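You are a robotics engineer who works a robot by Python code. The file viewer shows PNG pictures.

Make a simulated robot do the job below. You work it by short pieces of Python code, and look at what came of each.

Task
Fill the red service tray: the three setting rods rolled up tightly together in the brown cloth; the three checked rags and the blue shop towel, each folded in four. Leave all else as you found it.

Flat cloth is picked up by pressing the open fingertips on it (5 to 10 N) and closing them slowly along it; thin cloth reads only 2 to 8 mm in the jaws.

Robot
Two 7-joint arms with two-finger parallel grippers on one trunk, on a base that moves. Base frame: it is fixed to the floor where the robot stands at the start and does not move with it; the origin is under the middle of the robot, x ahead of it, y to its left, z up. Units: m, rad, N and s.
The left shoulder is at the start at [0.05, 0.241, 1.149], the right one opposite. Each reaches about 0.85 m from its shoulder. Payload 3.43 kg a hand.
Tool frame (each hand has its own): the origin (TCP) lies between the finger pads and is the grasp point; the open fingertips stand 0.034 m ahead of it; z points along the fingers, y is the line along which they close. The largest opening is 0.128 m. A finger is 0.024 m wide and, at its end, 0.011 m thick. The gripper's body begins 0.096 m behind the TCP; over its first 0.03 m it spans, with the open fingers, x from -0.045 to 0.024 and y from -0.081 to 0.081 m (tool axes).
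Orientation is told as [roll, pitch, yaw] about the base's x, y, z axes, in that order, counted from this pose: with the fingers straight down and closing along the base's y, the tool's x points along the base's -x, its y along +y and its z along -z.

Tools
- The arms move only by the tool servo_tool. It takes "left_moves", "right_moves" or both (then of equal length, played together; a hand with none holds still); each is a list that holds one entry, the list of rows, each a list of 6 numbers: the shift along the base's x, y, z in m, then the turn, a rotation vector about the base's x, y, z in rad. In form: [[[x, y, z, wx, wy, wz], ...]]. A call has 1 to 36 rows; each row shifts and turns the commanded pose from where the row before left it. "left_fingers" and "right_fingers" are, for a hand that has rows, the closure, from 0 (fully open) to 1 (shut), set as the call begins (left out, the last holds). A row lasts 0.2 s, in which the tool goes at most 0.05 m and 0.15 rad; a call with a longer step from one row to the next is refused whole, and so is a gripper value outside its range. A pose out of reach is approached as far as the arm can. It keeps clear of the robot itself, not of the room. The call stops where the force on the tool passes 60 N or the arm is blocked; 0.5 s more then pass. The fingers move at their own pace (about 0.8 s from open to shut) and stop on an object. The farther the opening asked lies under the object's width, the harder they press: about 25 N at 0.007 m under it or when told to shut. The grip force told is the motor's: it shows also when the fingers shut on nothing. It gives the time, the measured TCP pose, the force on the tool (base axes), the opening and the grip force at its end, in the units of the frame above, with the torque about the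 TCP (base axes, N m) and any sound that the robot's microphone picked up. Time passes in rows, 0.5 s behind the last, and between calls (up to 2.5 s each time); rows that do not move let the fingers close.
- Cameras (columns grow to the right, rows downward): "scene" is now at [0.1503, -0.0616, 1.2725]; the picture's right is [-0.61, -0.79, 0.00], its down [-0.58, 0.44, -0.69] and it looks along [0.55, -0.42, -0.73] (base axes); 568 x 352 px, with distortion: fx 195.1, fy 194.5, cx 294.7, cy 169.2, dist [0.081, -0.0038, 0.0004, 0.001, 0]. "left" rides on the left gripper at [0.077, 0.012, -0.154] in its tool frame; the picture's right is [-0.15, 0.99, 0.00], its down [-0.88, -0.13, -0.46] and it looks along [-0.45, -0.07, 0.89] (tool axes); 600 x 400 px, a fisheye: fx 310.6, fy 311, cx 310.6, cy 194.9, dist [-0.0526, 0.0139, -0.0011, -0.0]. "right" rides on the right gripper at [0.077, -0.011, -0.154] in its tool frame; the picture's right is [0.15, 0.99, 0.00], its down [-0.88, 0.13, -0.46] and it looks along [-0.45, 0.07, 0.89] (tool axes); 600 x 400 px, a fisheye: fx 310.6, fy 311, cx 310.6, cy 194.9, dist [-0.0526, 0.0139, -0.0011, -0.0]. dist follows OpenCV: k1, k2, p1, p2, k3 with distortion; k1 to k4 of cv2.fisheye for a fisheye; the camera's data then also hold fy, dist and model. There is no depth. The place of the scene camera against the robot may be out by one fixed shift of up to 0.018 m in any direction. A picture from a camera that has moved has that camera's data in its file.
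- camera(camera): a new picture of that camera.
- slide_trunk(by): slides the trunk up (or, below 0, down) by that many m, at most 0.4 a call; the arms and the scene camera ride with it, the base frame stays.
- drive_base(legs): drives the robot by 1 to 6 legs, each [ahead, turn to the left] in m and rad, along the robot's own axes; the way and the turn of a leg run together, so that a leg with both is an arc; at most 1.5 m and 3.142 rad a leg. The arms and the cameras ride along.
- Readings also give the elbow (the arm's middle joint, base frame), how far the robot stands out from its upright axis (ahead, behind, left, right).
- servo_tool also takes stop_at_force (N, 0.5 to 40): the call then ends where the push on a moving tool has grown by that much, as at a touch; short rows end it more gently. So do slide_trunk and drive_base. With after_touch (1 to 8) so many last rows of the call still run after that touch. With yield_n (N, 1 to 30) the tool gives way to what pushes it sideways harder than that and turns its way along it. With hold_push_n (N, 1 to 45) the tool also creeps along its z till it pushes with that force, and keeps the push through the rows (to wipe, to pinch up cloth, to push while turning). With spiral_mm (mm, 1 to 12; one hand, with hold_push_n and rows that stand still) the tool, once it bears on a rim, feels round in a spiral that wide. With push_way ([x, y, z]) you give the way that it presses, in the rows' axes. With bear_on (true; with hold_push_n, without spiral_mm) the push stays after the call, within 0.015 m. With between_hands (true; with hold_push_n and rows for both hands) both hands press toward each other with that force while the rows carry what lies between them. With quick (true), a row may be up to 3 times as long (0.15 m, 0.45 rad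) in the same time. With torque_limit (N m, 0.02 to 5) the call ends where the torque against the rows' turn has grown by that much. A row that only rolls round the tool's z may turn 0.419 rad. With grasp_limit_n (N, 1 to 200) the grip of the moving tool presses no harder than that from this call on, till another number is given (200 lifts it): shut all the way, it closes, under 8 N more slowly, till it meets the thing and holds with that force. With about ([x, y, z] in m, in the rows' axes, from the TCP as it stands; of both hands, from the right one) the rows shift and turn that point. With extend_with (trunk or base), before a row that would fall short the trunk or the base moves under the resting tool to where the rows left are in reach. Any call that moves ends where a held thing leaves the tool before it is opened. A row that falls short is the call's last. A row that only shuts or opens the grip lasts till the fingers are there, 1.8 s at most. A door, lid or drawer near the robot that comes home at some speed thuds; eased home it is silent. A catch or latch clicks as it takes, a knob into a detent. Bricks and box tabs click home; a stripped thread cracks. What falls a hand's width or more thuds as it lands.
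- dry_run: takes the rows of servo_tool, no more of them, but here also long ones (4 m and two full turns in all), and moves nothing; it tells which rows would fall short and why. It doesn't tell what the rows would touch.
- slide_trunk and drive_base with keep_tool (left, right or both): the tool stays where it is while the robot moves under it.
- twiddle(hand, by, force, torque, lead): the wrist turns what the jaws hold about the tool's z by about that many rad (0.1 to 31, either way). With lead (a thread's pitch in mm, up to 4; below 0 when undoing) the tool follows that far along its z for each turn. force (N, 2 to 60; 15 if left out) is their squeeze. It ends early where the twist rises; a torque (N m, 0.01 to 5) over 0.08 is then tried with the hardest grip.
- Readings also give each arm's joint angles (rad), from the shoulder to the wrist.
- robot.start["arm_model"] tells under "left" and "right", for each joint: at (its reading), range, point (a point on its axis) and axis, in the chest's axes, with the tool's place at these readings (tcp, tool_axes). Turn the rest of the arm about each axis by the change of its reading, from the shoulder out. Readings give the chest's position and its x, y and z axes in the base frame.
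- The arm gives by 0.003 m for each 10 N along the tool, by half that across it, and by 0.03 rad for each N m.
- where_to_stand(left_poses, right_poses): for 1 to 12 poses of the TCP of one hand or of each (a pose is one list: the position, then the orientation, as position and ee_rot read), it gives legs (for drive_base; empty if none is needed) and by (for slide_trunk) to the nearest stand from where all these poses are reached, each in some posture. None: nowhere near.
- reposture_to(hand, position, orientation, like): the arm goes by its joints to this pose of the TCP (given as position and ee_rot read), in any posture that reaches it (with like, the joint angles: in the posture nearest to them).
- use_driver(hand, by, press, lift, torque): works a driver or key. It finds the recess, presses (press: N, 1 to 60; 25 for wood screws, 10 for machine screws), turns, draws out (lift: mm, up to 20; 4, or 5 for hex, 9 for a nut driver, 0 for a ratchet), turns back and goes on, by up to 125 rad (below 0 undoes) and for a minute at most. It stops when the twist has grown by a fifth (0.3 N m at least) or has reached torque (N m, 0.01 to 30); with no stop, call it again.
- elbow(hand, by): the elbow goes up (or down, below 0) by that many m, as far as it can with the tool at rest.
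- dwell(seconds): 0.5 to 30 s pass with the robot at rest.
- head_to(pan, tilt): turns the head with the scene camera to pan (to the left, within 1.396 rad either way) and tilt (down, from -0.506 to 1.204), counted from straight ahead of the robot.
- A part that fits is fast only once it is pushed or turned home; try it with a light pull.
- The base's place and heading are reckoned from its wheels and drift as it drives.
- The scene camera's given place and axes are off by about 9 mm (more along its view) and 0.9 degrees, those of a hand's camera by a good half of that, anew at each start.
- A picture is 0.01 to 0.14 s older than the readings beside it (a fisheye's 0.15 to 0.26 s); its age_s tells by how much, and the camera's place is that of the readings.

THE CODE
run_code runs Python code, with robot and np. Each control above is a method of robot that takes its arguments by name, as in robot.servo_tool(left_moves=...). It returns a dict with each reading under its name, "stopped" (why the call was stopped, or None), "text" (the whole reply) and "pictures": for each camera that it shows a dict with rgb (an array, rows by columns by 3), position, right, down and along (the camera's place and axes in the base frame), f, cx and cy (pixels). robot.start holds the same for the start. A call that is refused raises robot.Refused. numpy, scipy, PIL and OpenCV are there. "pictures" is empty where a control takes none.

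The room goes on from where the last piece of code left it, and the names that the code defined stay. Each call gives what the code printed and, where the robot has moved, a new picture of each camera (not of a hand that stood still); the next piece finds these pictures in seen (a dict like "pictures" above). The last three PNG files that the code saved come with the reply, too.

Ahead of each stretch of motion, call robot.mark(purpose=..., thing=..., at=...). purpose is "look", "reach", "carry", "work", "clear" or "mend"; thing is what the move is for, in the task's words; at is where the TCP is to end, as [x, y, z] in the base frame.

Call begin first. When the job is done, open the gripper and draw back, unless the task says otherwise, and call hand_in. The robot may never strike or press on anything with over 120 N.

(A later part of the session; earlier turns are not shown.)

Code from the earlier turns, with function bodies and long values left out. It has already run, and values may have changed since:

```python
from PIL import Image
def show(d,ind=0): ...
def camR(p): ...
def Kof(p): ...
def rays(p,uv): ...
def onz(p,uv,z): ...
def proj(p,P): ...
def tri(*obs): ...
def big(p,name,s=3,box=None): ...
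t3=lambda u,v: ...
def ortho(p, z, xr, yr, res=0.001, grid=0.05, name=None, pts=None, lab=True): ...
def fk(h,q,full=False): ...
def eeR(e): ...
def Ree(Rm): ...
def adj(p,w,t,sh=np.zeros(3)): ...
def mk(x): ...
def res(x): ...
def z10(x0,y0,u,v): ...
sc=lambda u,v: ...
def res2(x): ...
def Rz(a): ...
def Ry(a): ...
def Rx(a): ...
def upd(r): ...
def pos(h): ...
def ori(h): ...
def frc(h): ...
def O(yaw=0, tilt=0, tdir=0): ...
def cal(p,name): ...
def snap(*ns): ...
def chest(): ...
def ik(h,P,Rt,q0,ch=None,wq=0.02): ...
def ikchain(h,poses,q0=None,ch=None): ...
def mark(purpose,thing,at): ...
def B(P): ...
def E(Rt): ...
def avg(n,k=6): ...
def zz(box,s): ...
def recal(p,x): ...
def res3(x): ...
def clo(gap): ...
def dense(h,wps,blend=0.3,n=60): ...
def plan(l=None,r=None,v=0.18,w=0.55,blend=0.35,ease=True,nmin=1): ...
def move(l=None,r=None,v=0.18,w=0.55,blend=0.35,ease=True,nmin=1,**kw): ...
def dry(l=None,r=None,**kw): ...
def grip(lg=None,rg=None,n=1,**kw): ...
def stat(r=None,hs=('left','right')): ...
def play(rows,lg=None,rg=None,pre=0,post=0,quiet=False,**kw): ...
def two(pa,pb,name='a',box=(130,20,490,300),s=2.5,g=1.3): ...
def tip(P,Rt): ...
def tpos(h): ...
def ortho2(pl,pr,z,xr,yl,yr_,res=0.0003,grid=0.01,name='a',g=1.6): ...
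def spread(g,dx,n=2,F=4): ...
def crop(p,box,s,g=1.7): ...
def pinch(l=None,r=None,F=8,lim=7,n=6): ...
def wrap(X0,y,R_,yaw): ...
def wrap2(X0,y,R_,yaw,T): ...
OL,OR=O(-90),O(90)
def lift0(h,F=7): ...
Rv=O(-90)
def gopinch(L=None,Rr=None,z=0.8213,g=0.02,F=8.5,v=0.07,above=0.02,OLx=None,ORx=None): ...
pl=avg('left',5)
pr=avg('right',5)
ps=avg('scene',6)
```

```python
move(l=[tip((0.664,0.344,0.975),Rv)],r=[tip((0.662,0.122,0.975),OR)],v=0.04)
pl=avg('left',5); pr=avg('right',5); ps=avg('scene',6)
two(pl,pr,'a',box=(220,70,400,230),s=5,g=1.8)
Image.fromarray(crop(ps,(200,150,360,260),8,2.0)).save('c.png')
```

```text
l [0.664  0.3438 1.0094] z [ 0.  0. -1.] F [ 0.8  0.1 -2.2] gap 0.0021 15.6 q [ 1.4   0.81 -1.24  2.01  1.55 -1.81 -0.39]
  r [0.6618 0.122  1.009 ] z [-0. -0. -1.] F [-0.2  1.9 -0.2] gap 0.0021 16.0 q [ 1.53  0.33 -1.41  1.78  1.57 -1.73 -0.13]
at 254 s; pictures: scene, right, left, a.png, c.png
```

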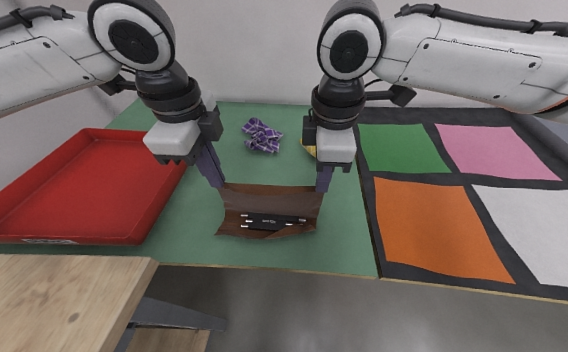

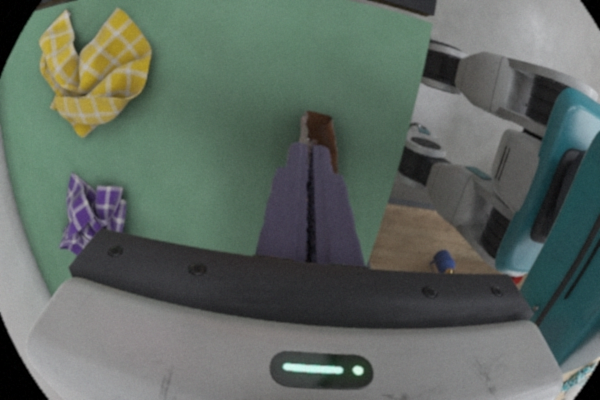

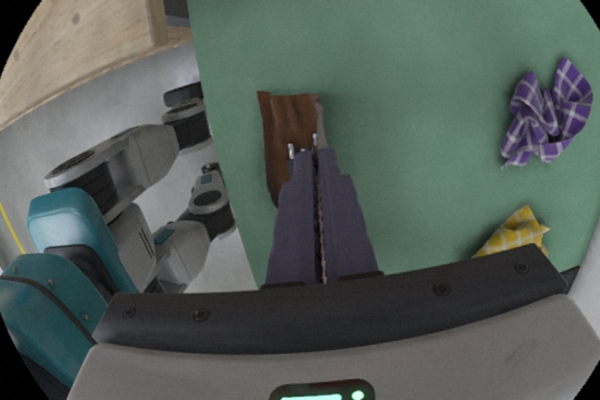

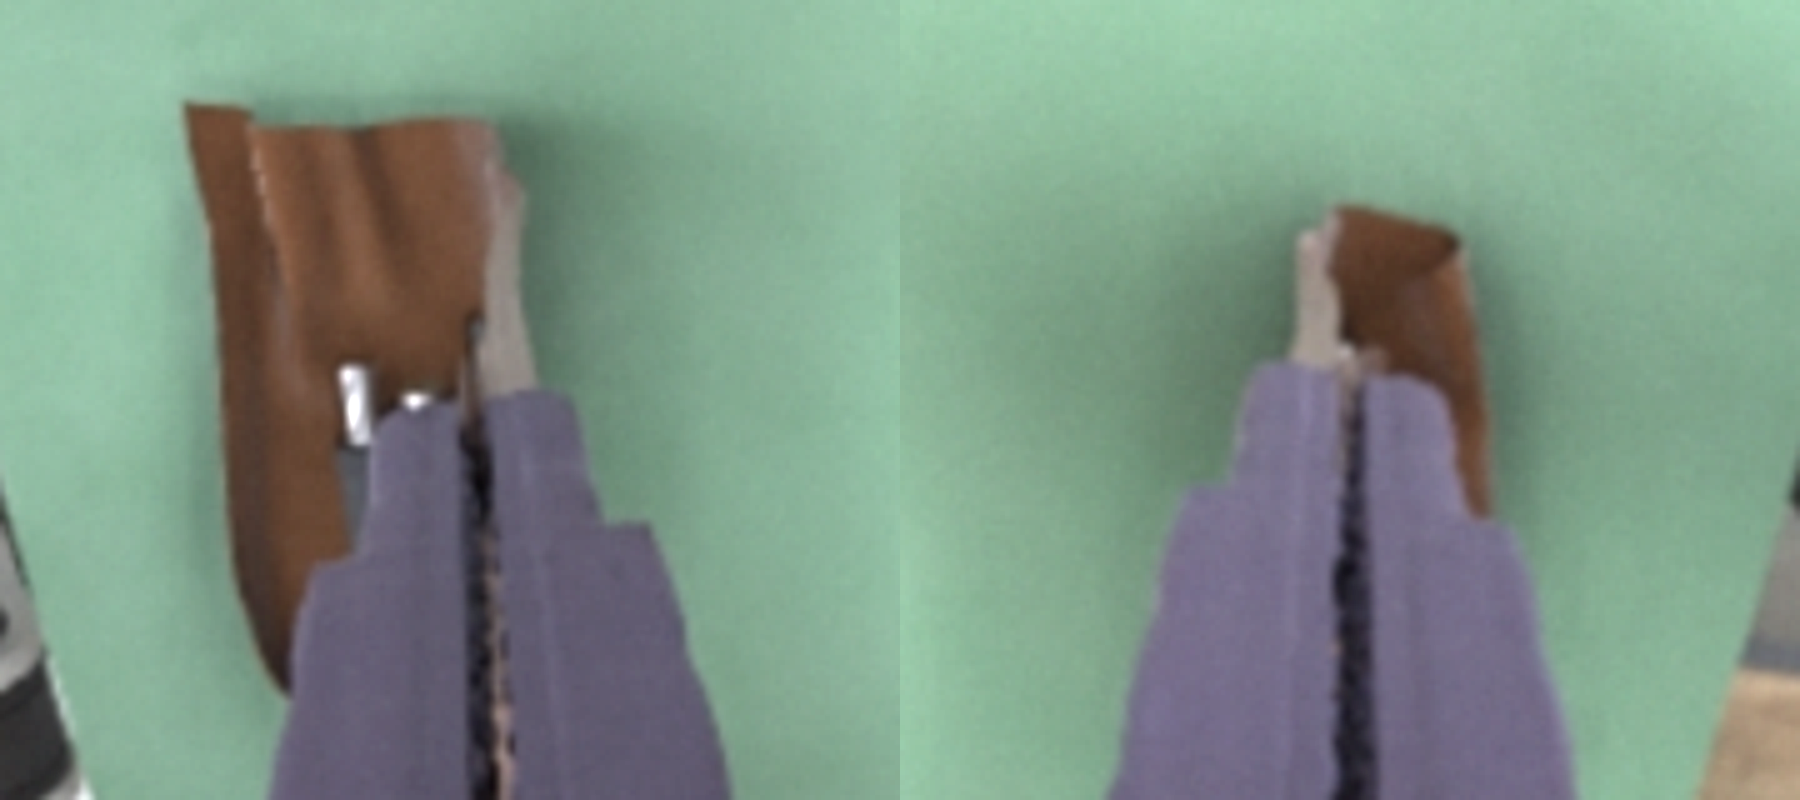

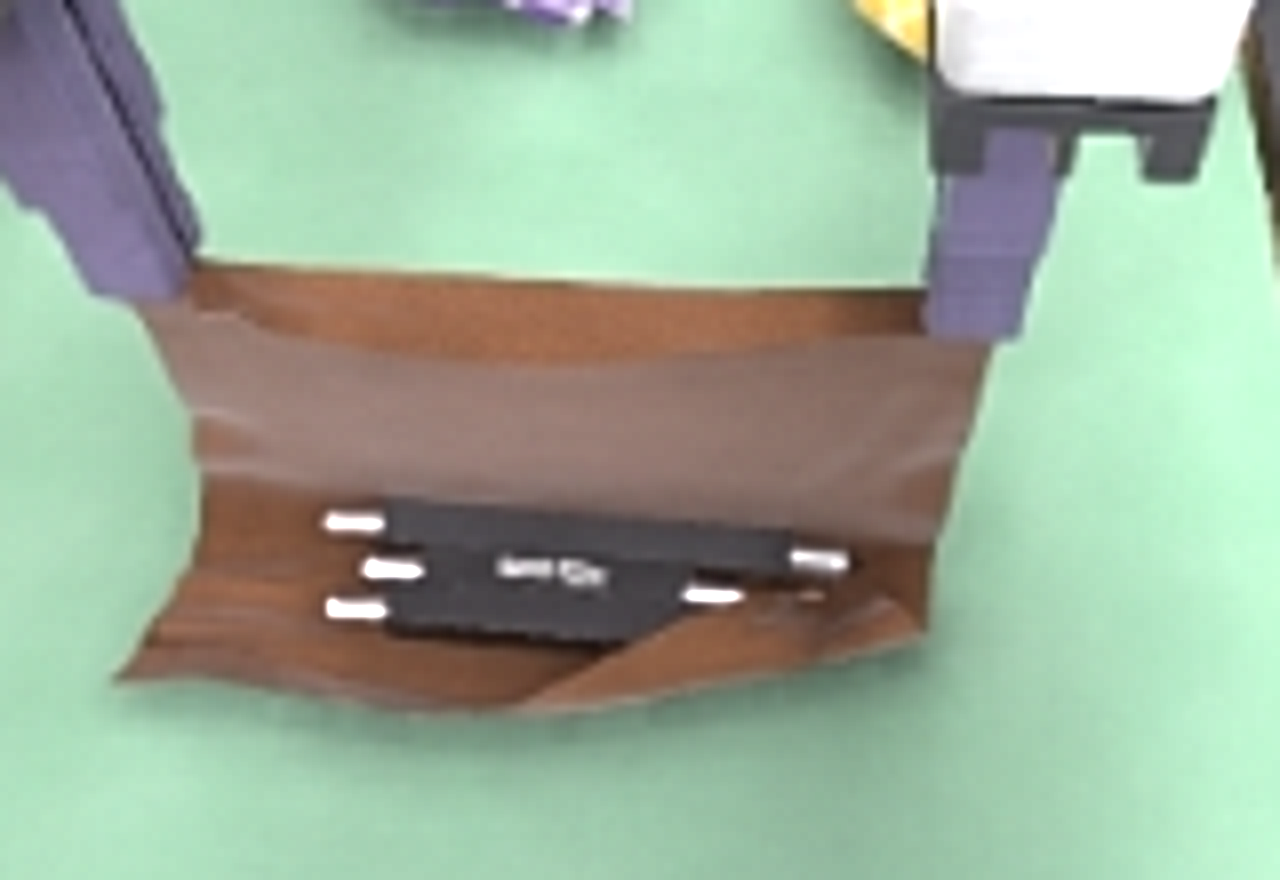

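```python
mark('work','brown cloth, to lay it open',(0.815,0.344,0.861))
move(l=[tip((0.73,0.344,0.955),Rv),tip((0.79,0.344,0.895),Rv),tip((0.817,0.344,0.829),Rv)],
     r=[tip((0.728,0.122,0.955),OR),tip((0.787,0.122,0.895),OR),tip((0.812,0.122,0.829),OR)],v=0.16)
grip(lg=0.018,rg=0.018,quiet=True)
mark('reach','setting rods',(0.65,0.27,0.93))
move(l=[tip((0.817,0.344,0.862),Rv),tip((0.65,0.30,0.895),Rv)],r=[tip((0.812,0.122,0.862),OR),tip((0.65,0.15,0.895),OR)],v=0.2,blend=0.4)
pl=avg('left',5); pr=avg('right',5); ps=avg('scene',6)
two(pl,pr,'a',box=(130,20,490,330),s=2.6,g=1.6)
Image.fromarray(crop(ps,(200,150,360,260),8,2.0)).save('c.png')
```

```text
l [0.8169 0.3446 0.8627] z [ 0. -0. -1.] F [-1.9 -2.8  1. ] gap 0.0021 15.0 q [ 1.25  0.5  -1.37  1.23  1.3  -1.5  -0.86]
  r [0.8116 0.1222 0.8628] z [ 0. -0. -1.] F [-0.7  1.   0.6] gap 0.0021 15.9 q [ 1.34  0.09 -1.53  0.99  1.36 -1.45 -0.67]
  l [0.6494 0.3    0.9293] z [-0.01  0.   -1.  ] F [ 3.  -0.8  0.9] gap 0.0182 0.1 q [ 1.24  0.7  -1.34  2.02  1.36 -1.7  -0.28]
  r [0.6497 0.1496 0.9292] z [ 0.  0. -1.] F [-0.1  0.3 -0.4] gap 0.0179 0.0 q [ 1.39  0.26 -1.51  1.76  1.4  -1.62 -0.08]
at 259 s; pictures: scene, right, left, a.png, c.png
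```

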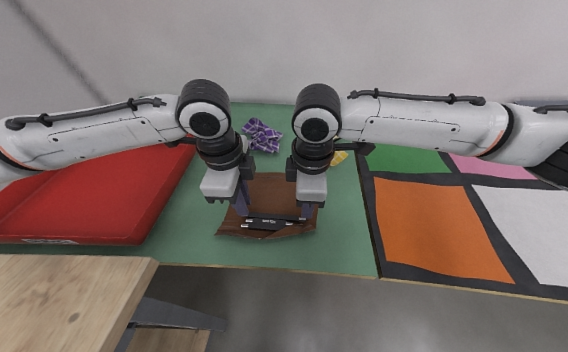

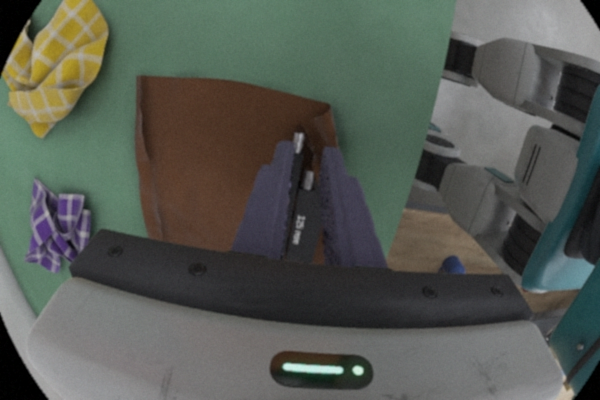

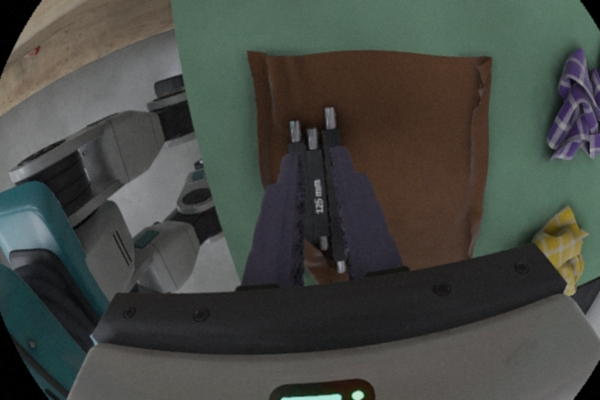

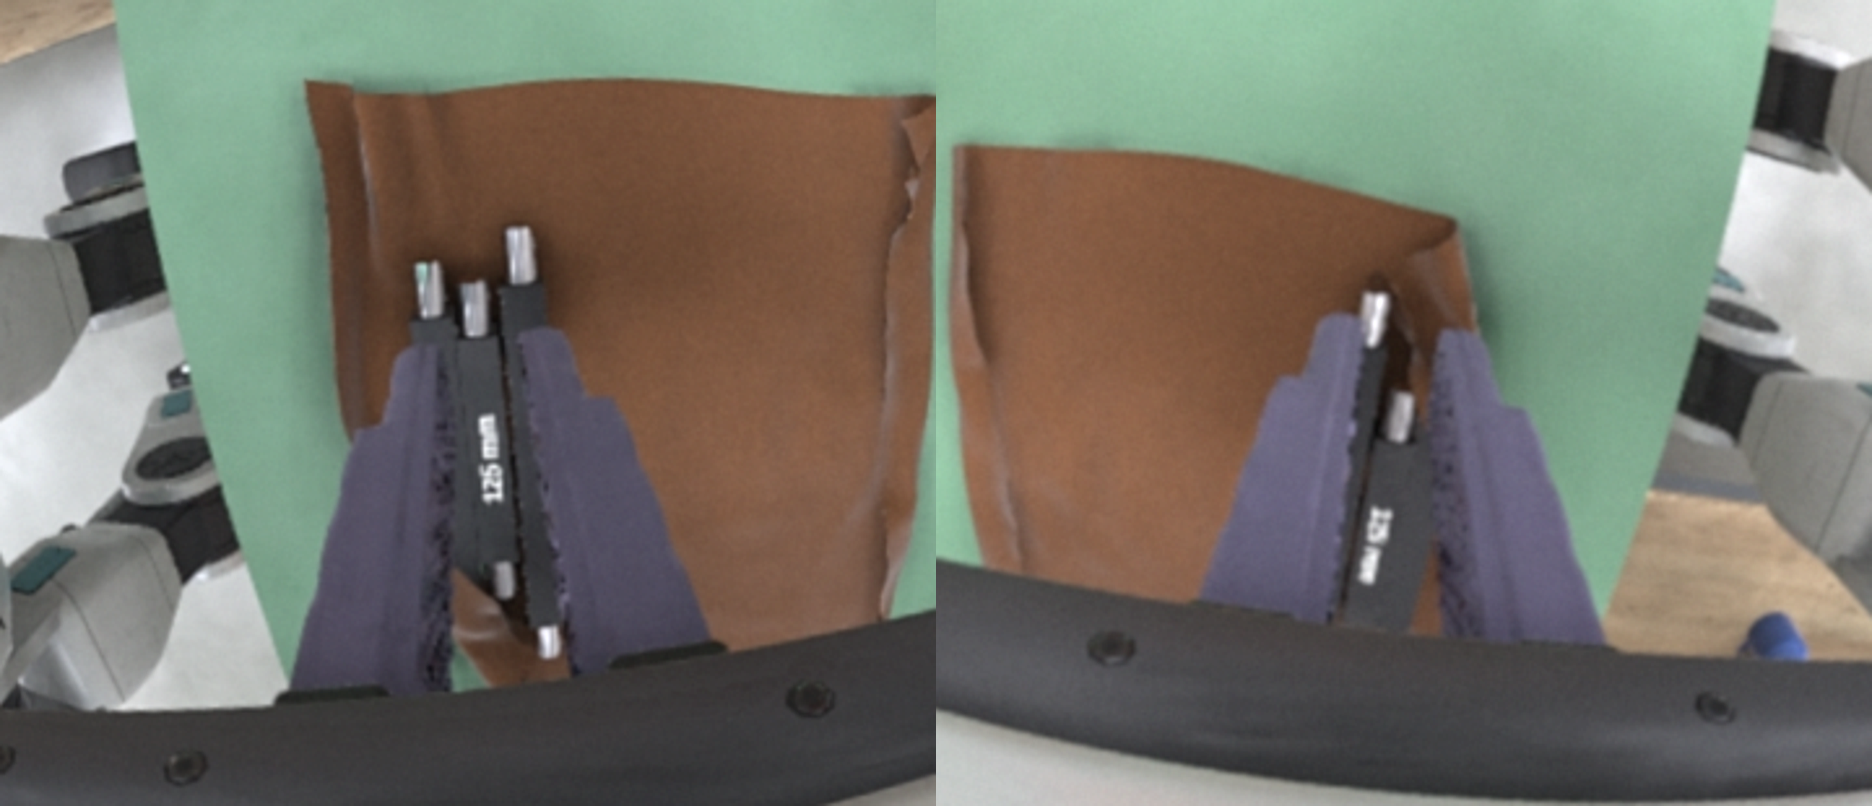

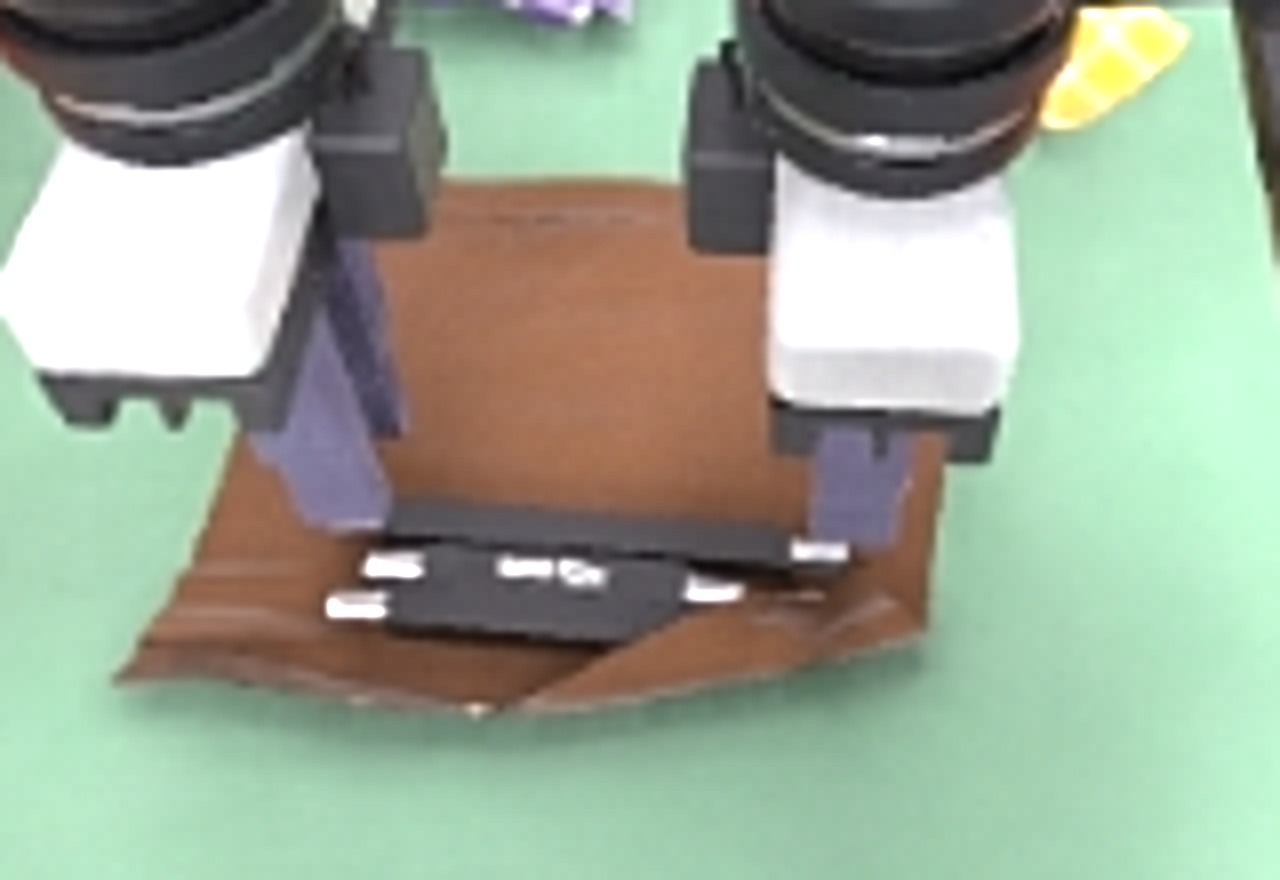

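```python
ortho2(pl,pr,0.823,(0.56,0.86),(0.23,0.41),(0.07,0.23),res=0.0003,name='a')
ortho2(pl,pr,0.8345,(0.57,0.71),(0.12,0.36),(0.10,0.28),res=0.00025,name='b')
im=ortho(ps,0.826,(0.56,0.72),(0.08,0.41),res=0.0003,grid=0.01); Image.fromarray(np.clip(im*1.8,0,255).astype(np.uint8)).save('c.png')
```

```text
at 259 s; pictures: a.png, b.png, c.png
```

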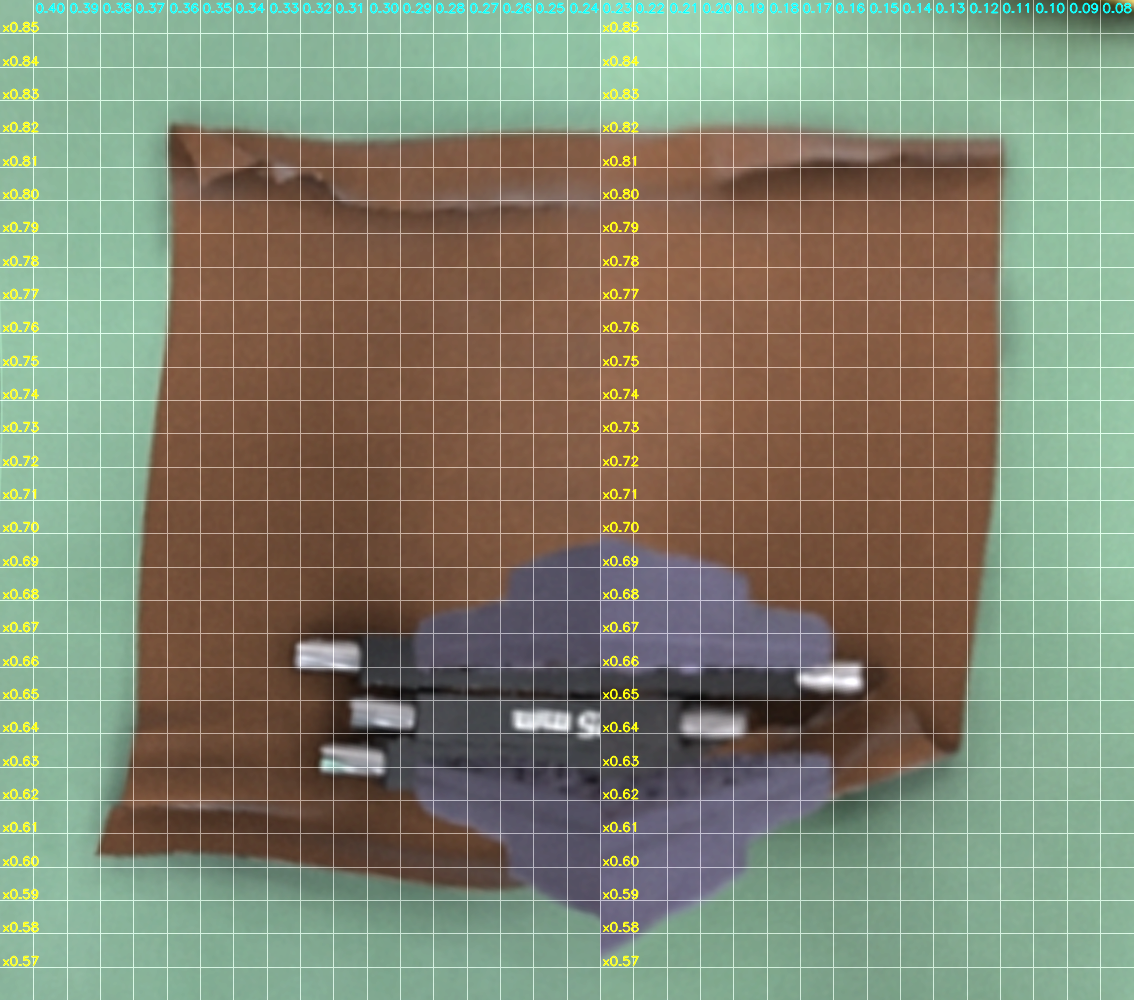

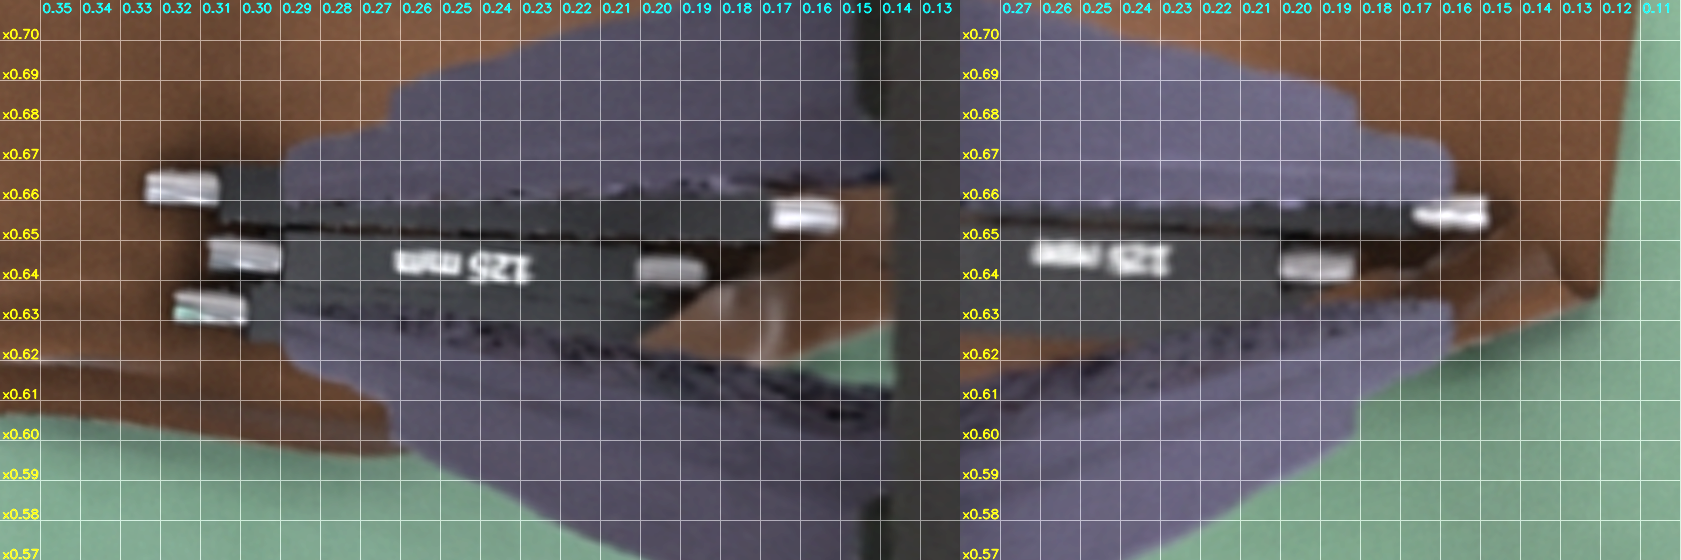

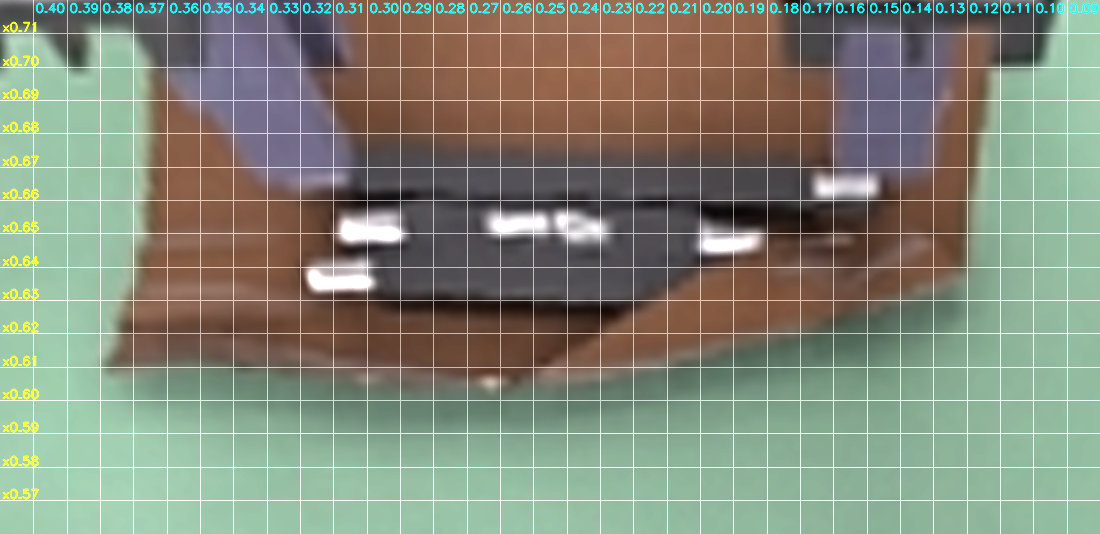

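```python
ortho2(pl,pr,0.829,(0.61,0.68),(0.28,0.34),(0.13,0.21),res=0.0001,name='a',g=1.4)
im=ortho(pl,0.829,(0.61,0.68),(0.13,0.21),res=0.0001,grid=0.01); Image.fromarray(np.clip(im*1.6,0,255).astype(np.uint8)).save('b.png')
```

```text
at 259 s; pictures: a.png, b.png
```

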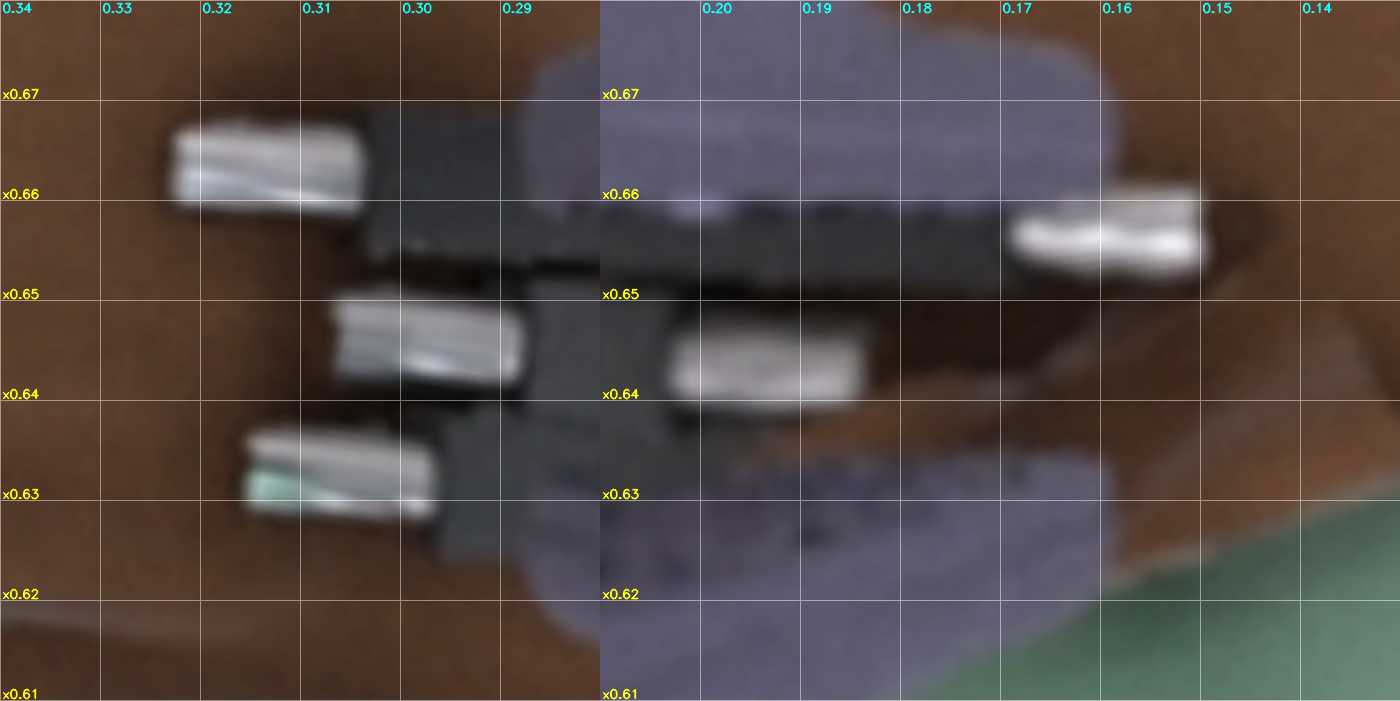

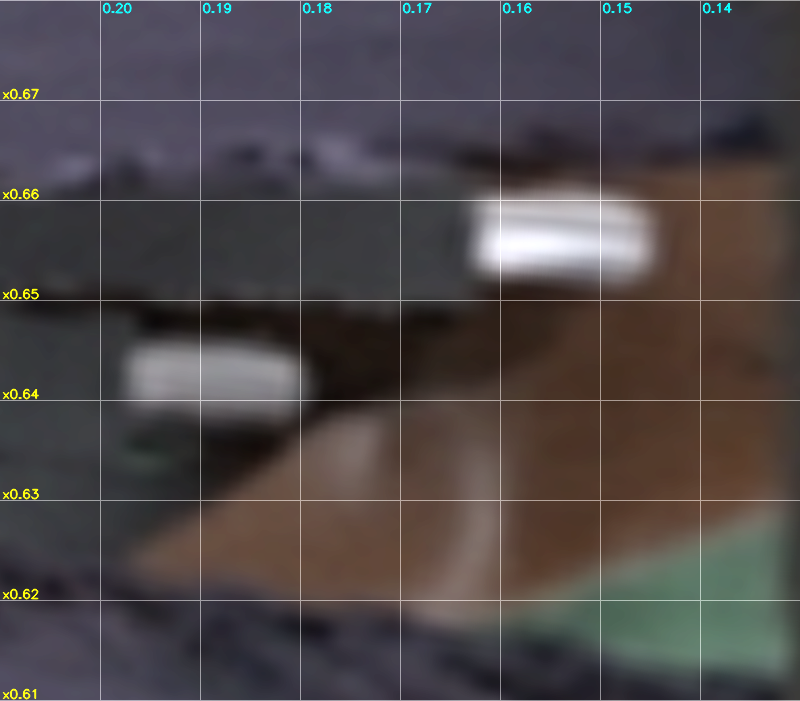

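```python
mark('reach','175 mm setting rod',(0.663,0.3215,0.858))
move(l=[tip((0.663,0.3215,0.855),Rv),tip((0.663,0.3215,0.8238),Rv)],r=[tip((0.6568,0.1515,0.855),OR),tip((0.6568,0.1515,0.8248),OR)],v=0.07,blend=0.25)
if frc('left')[2]<7 and frc('right')[2]<7:
    grip(lg=0,rg=0,grasp_limit_n=12,n=3)
pl=avg('left',3); pr=avg('right',3); ps=avg('scene',4)
two(pl,pr,'a',box=(200,60,420,300),s=4,g=1.8)
Image.fromarray(crop(ps,(200,170,360,260),8,2.0)).save('c.png')
```

```text
l [0.6629 0.3213 0.8575] z [ 0.  0. -1.] F [ 0.4 -1.3  1.7] gap 0.0182 0.0 q [ 1.12  0.74 -1.41  1.94  1.21 -1.55 -0.39]
  r [0.6575 0.1519 0.8584] z [-0. -0. -1.] F [-0.4  0.6  1.6] gap 0.0179 0.1 q [ 1.27  0.24 -1.59  1.66  1.28 -1.51 -0.14]
  l [0.6632 0.3211 0.858 ] z [ 0.  0. -1.] F [-2.1 -0.1  1.3] gap 0.0094 12.8 q [ 1.12  0.74 -1.41  1.93  1.22 -1.55 -0.41]
  r [0.6583 0.1518 0.8586] z [ 0.  0. -1.] F [ 0.6 -0.1  0.9] gap 0.0099 11.6 q [ 1.29  0.24 -1.6   1.67  1.29 -1.5  -0.14]
at 263 s; pictures: scene, right, left, a.png, c.png
```

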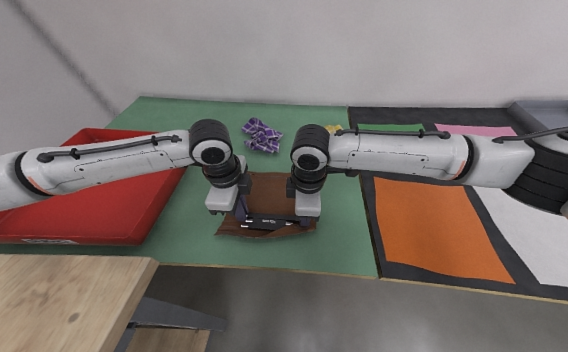

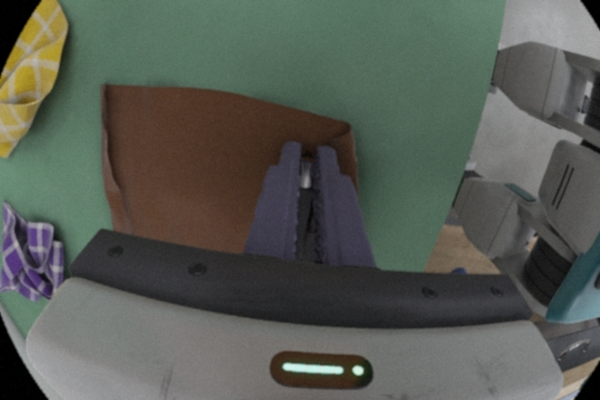

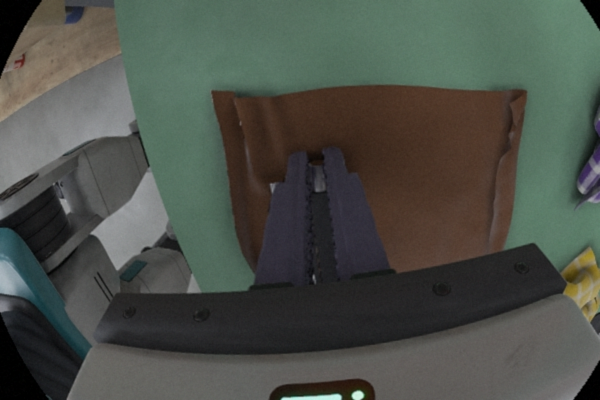

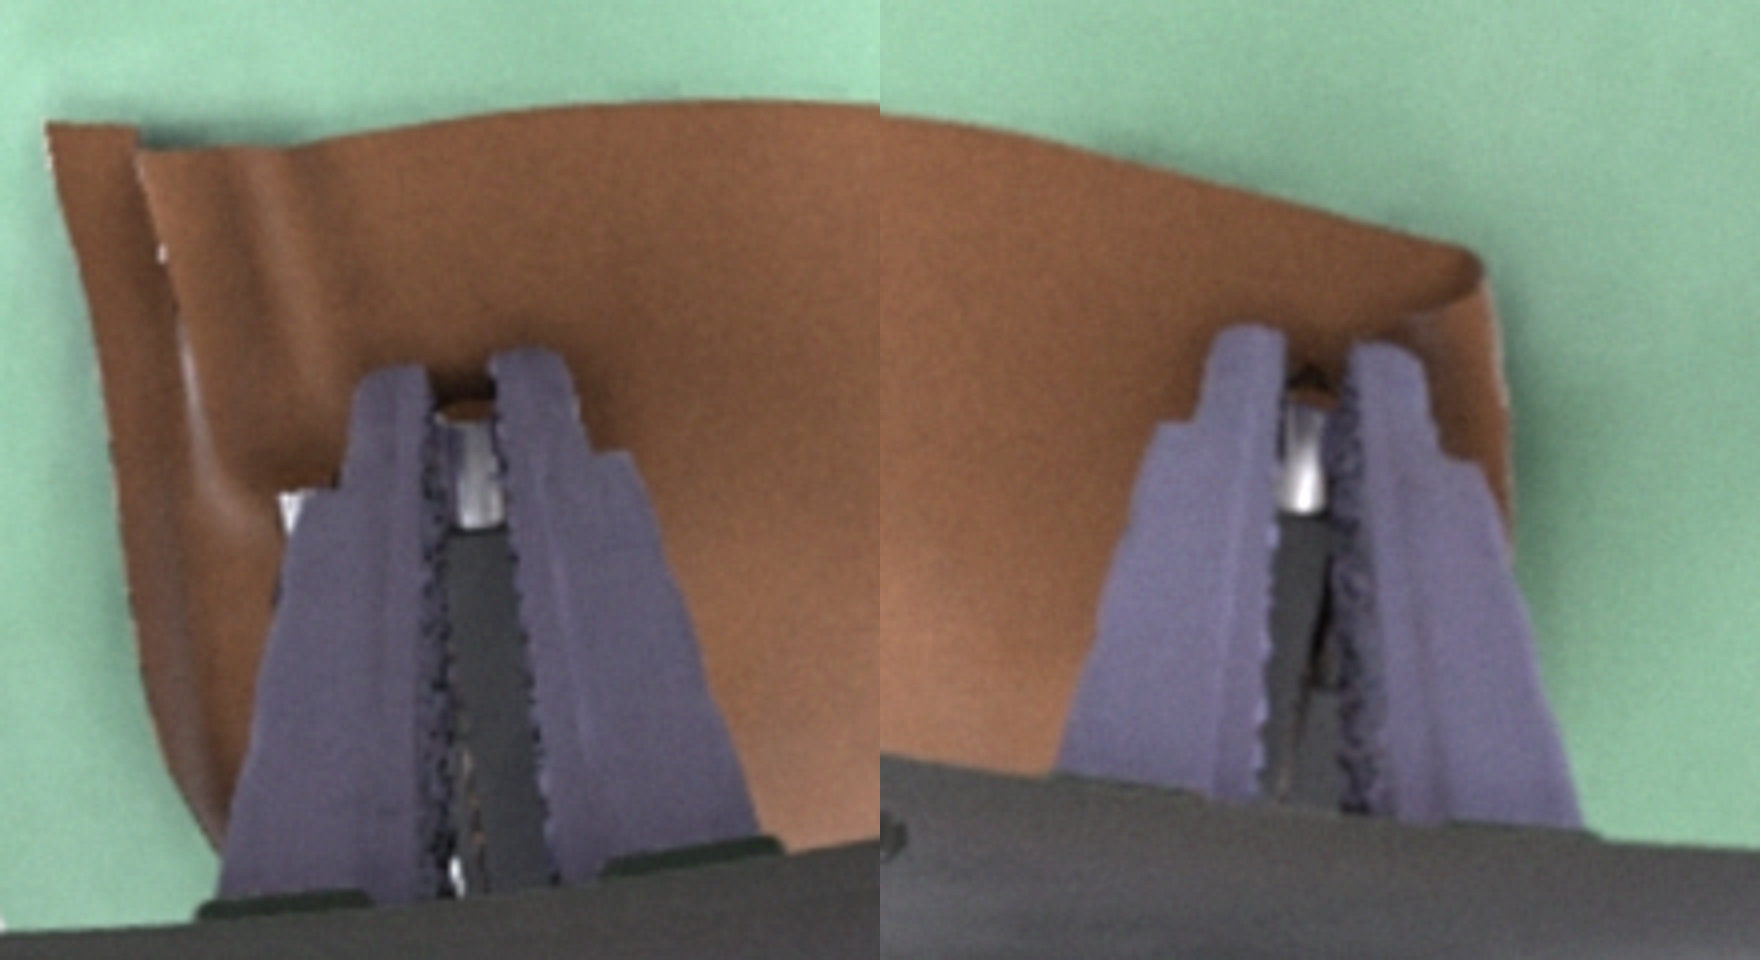

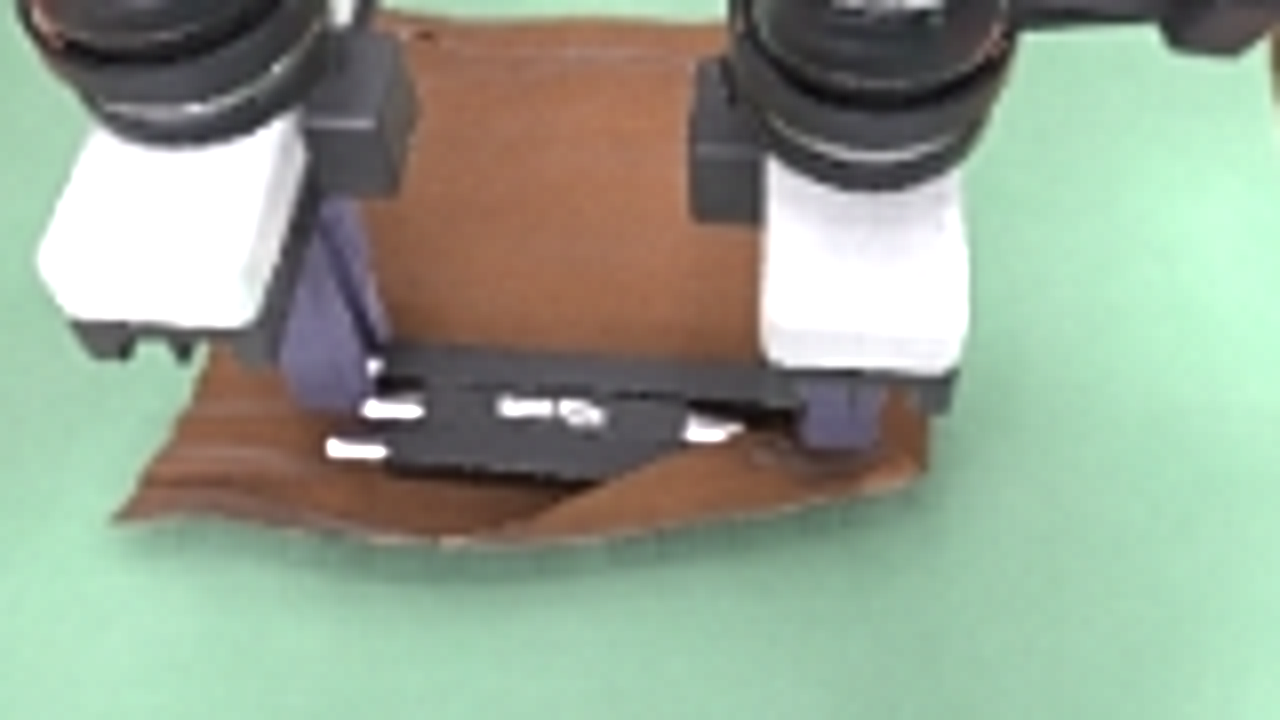

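```python
mark('carry','175 mm setting rod',(0.6445,0.3265,0.872))
a=pos('left'); b=pos('right')
move(l=[a+[0,0,0.019],np.array([0.6445,a[1]+0.005,a[2]+0.019]),np.array([0.6445,a[1]+0.005,a[2]+0.0142])],
     r=[b+[0,0,0.019],np.array([0.640,b[1]+0.005,b[2]+0.019]),np.array([0.640,b[1]+0.005,b[2]+0.0142])],v=0.04,blend=0.2)
pl=avg('left',3); pr=avg('right',3); ps=avg('scene',4)
two(pl,pr,'a',box=(200,60,420,300),s=4,g=1.8)
Image.fromarray(crop(ps,(200,170,360,260),8,2.0)).save('c.png')
```

```text
l [0.6447 0.3263 0.8726] z [ 0.  0. -1.] F [-1.   0.6 -0.8] gap 0.0097 13.1 q [ 1.13  0.79 -1.39  2.03  1.23 -1.58 -0.36]
  r [0.6398 0.1569 0.8731] z [ 0.  0. -1.] F [ 1.8 -0.8  1.7] gap 0.0099 11.7 q [ 1.3   0.24 -1.59  1.74  1.29 -1.53 -0.07]
at 266 s; pictures: scene, right, left, a.png, c.png
```

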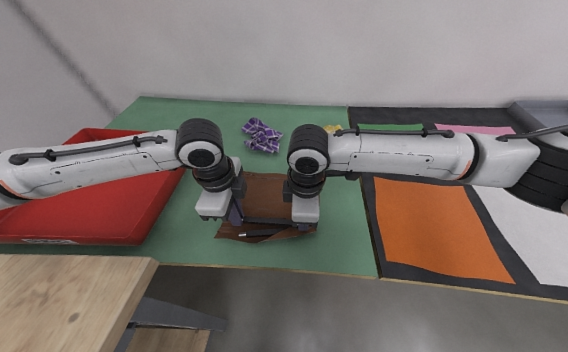

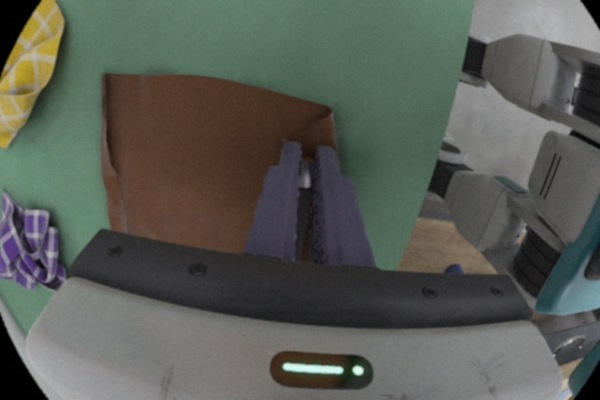

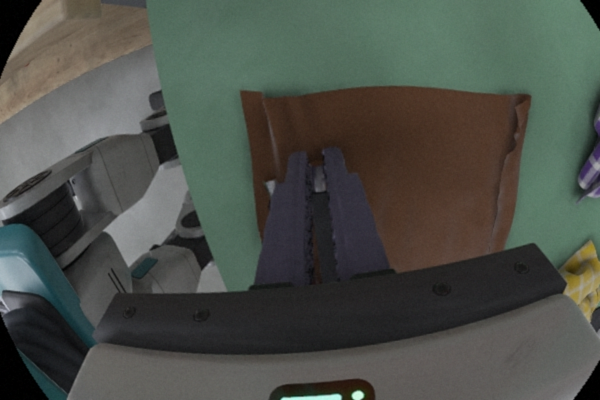

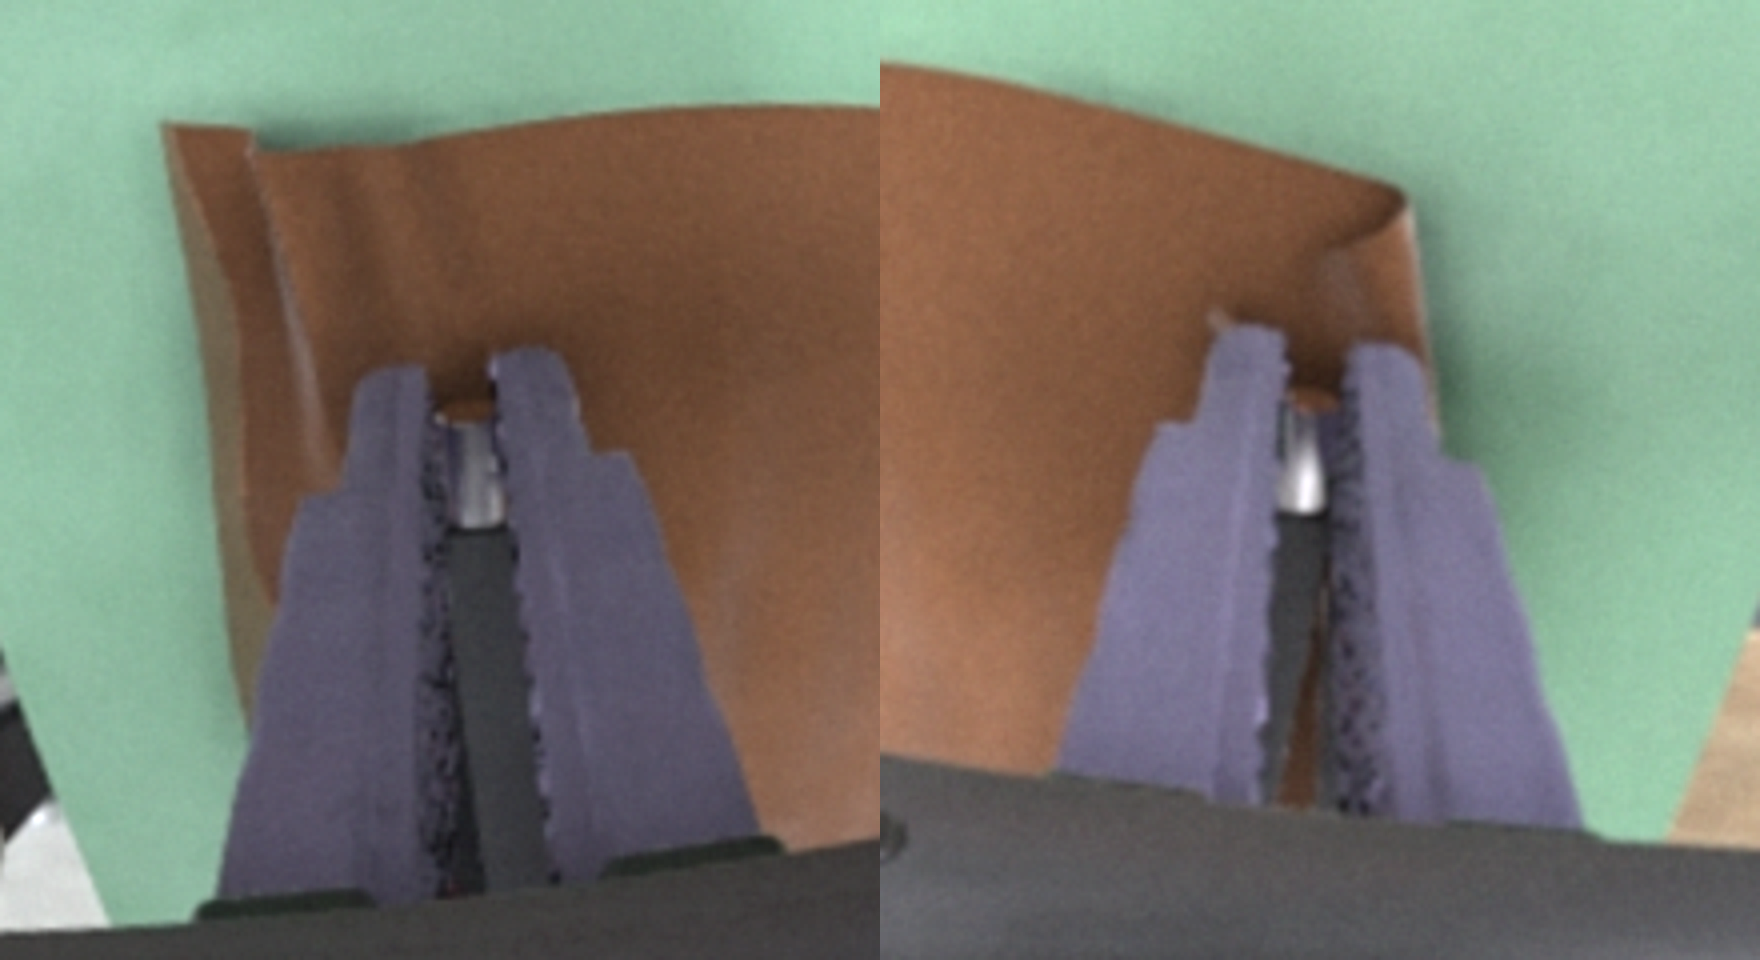

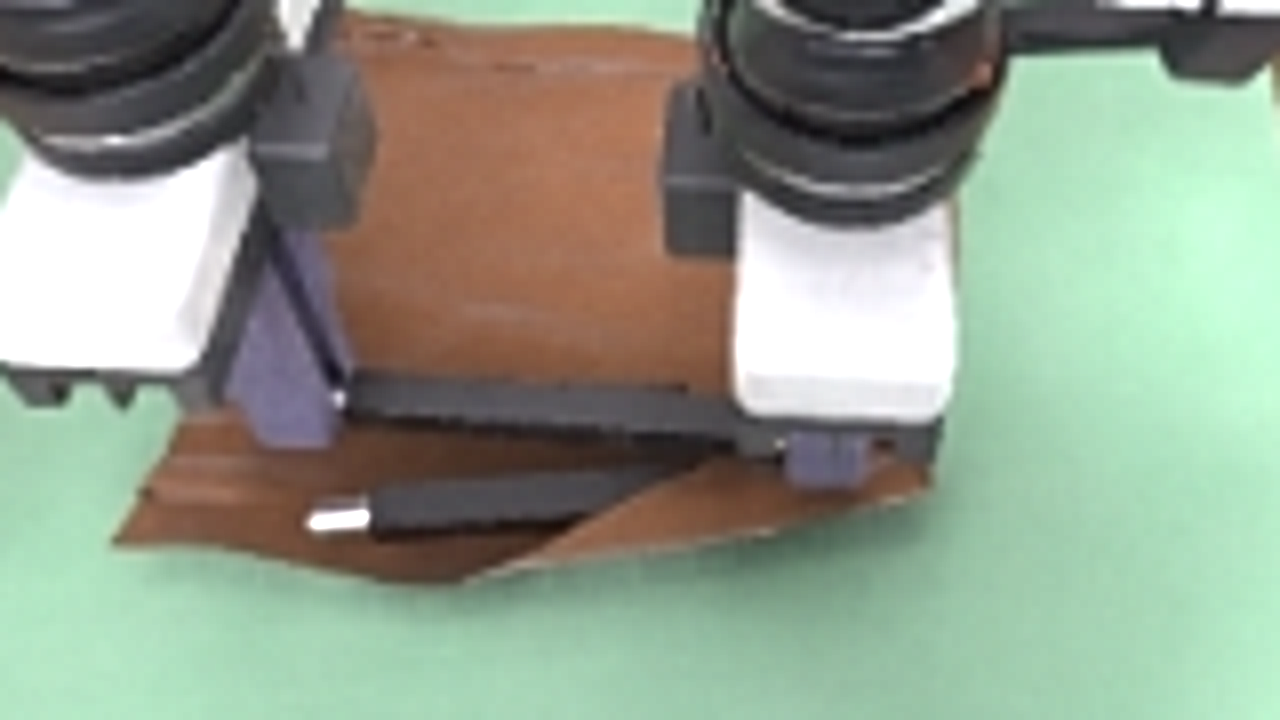

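```python
pl=avg('left',6); pr=avg('right',6); ps=avg('scene',8)
im=ortho(ps,0.834,(0.57,0.69),(0.10,0.40),res=0.0002,grid=0.01); Image.fromarray(np.clip(im*2.2,0,255).astype(np.uint8)).save('c.png')
Image.fromarray(np.hstack([crop(pl,(250,140,370,300),6,2.5),crop(pr,(250,130,370,290),6,2.5)])).save('a.png')
Image.fromarray(crop(ps,(230,205,315,245),18,2.6)).save('b.png')
```

```text
at 266 s; pictures: c.png, a.png, b.png
```

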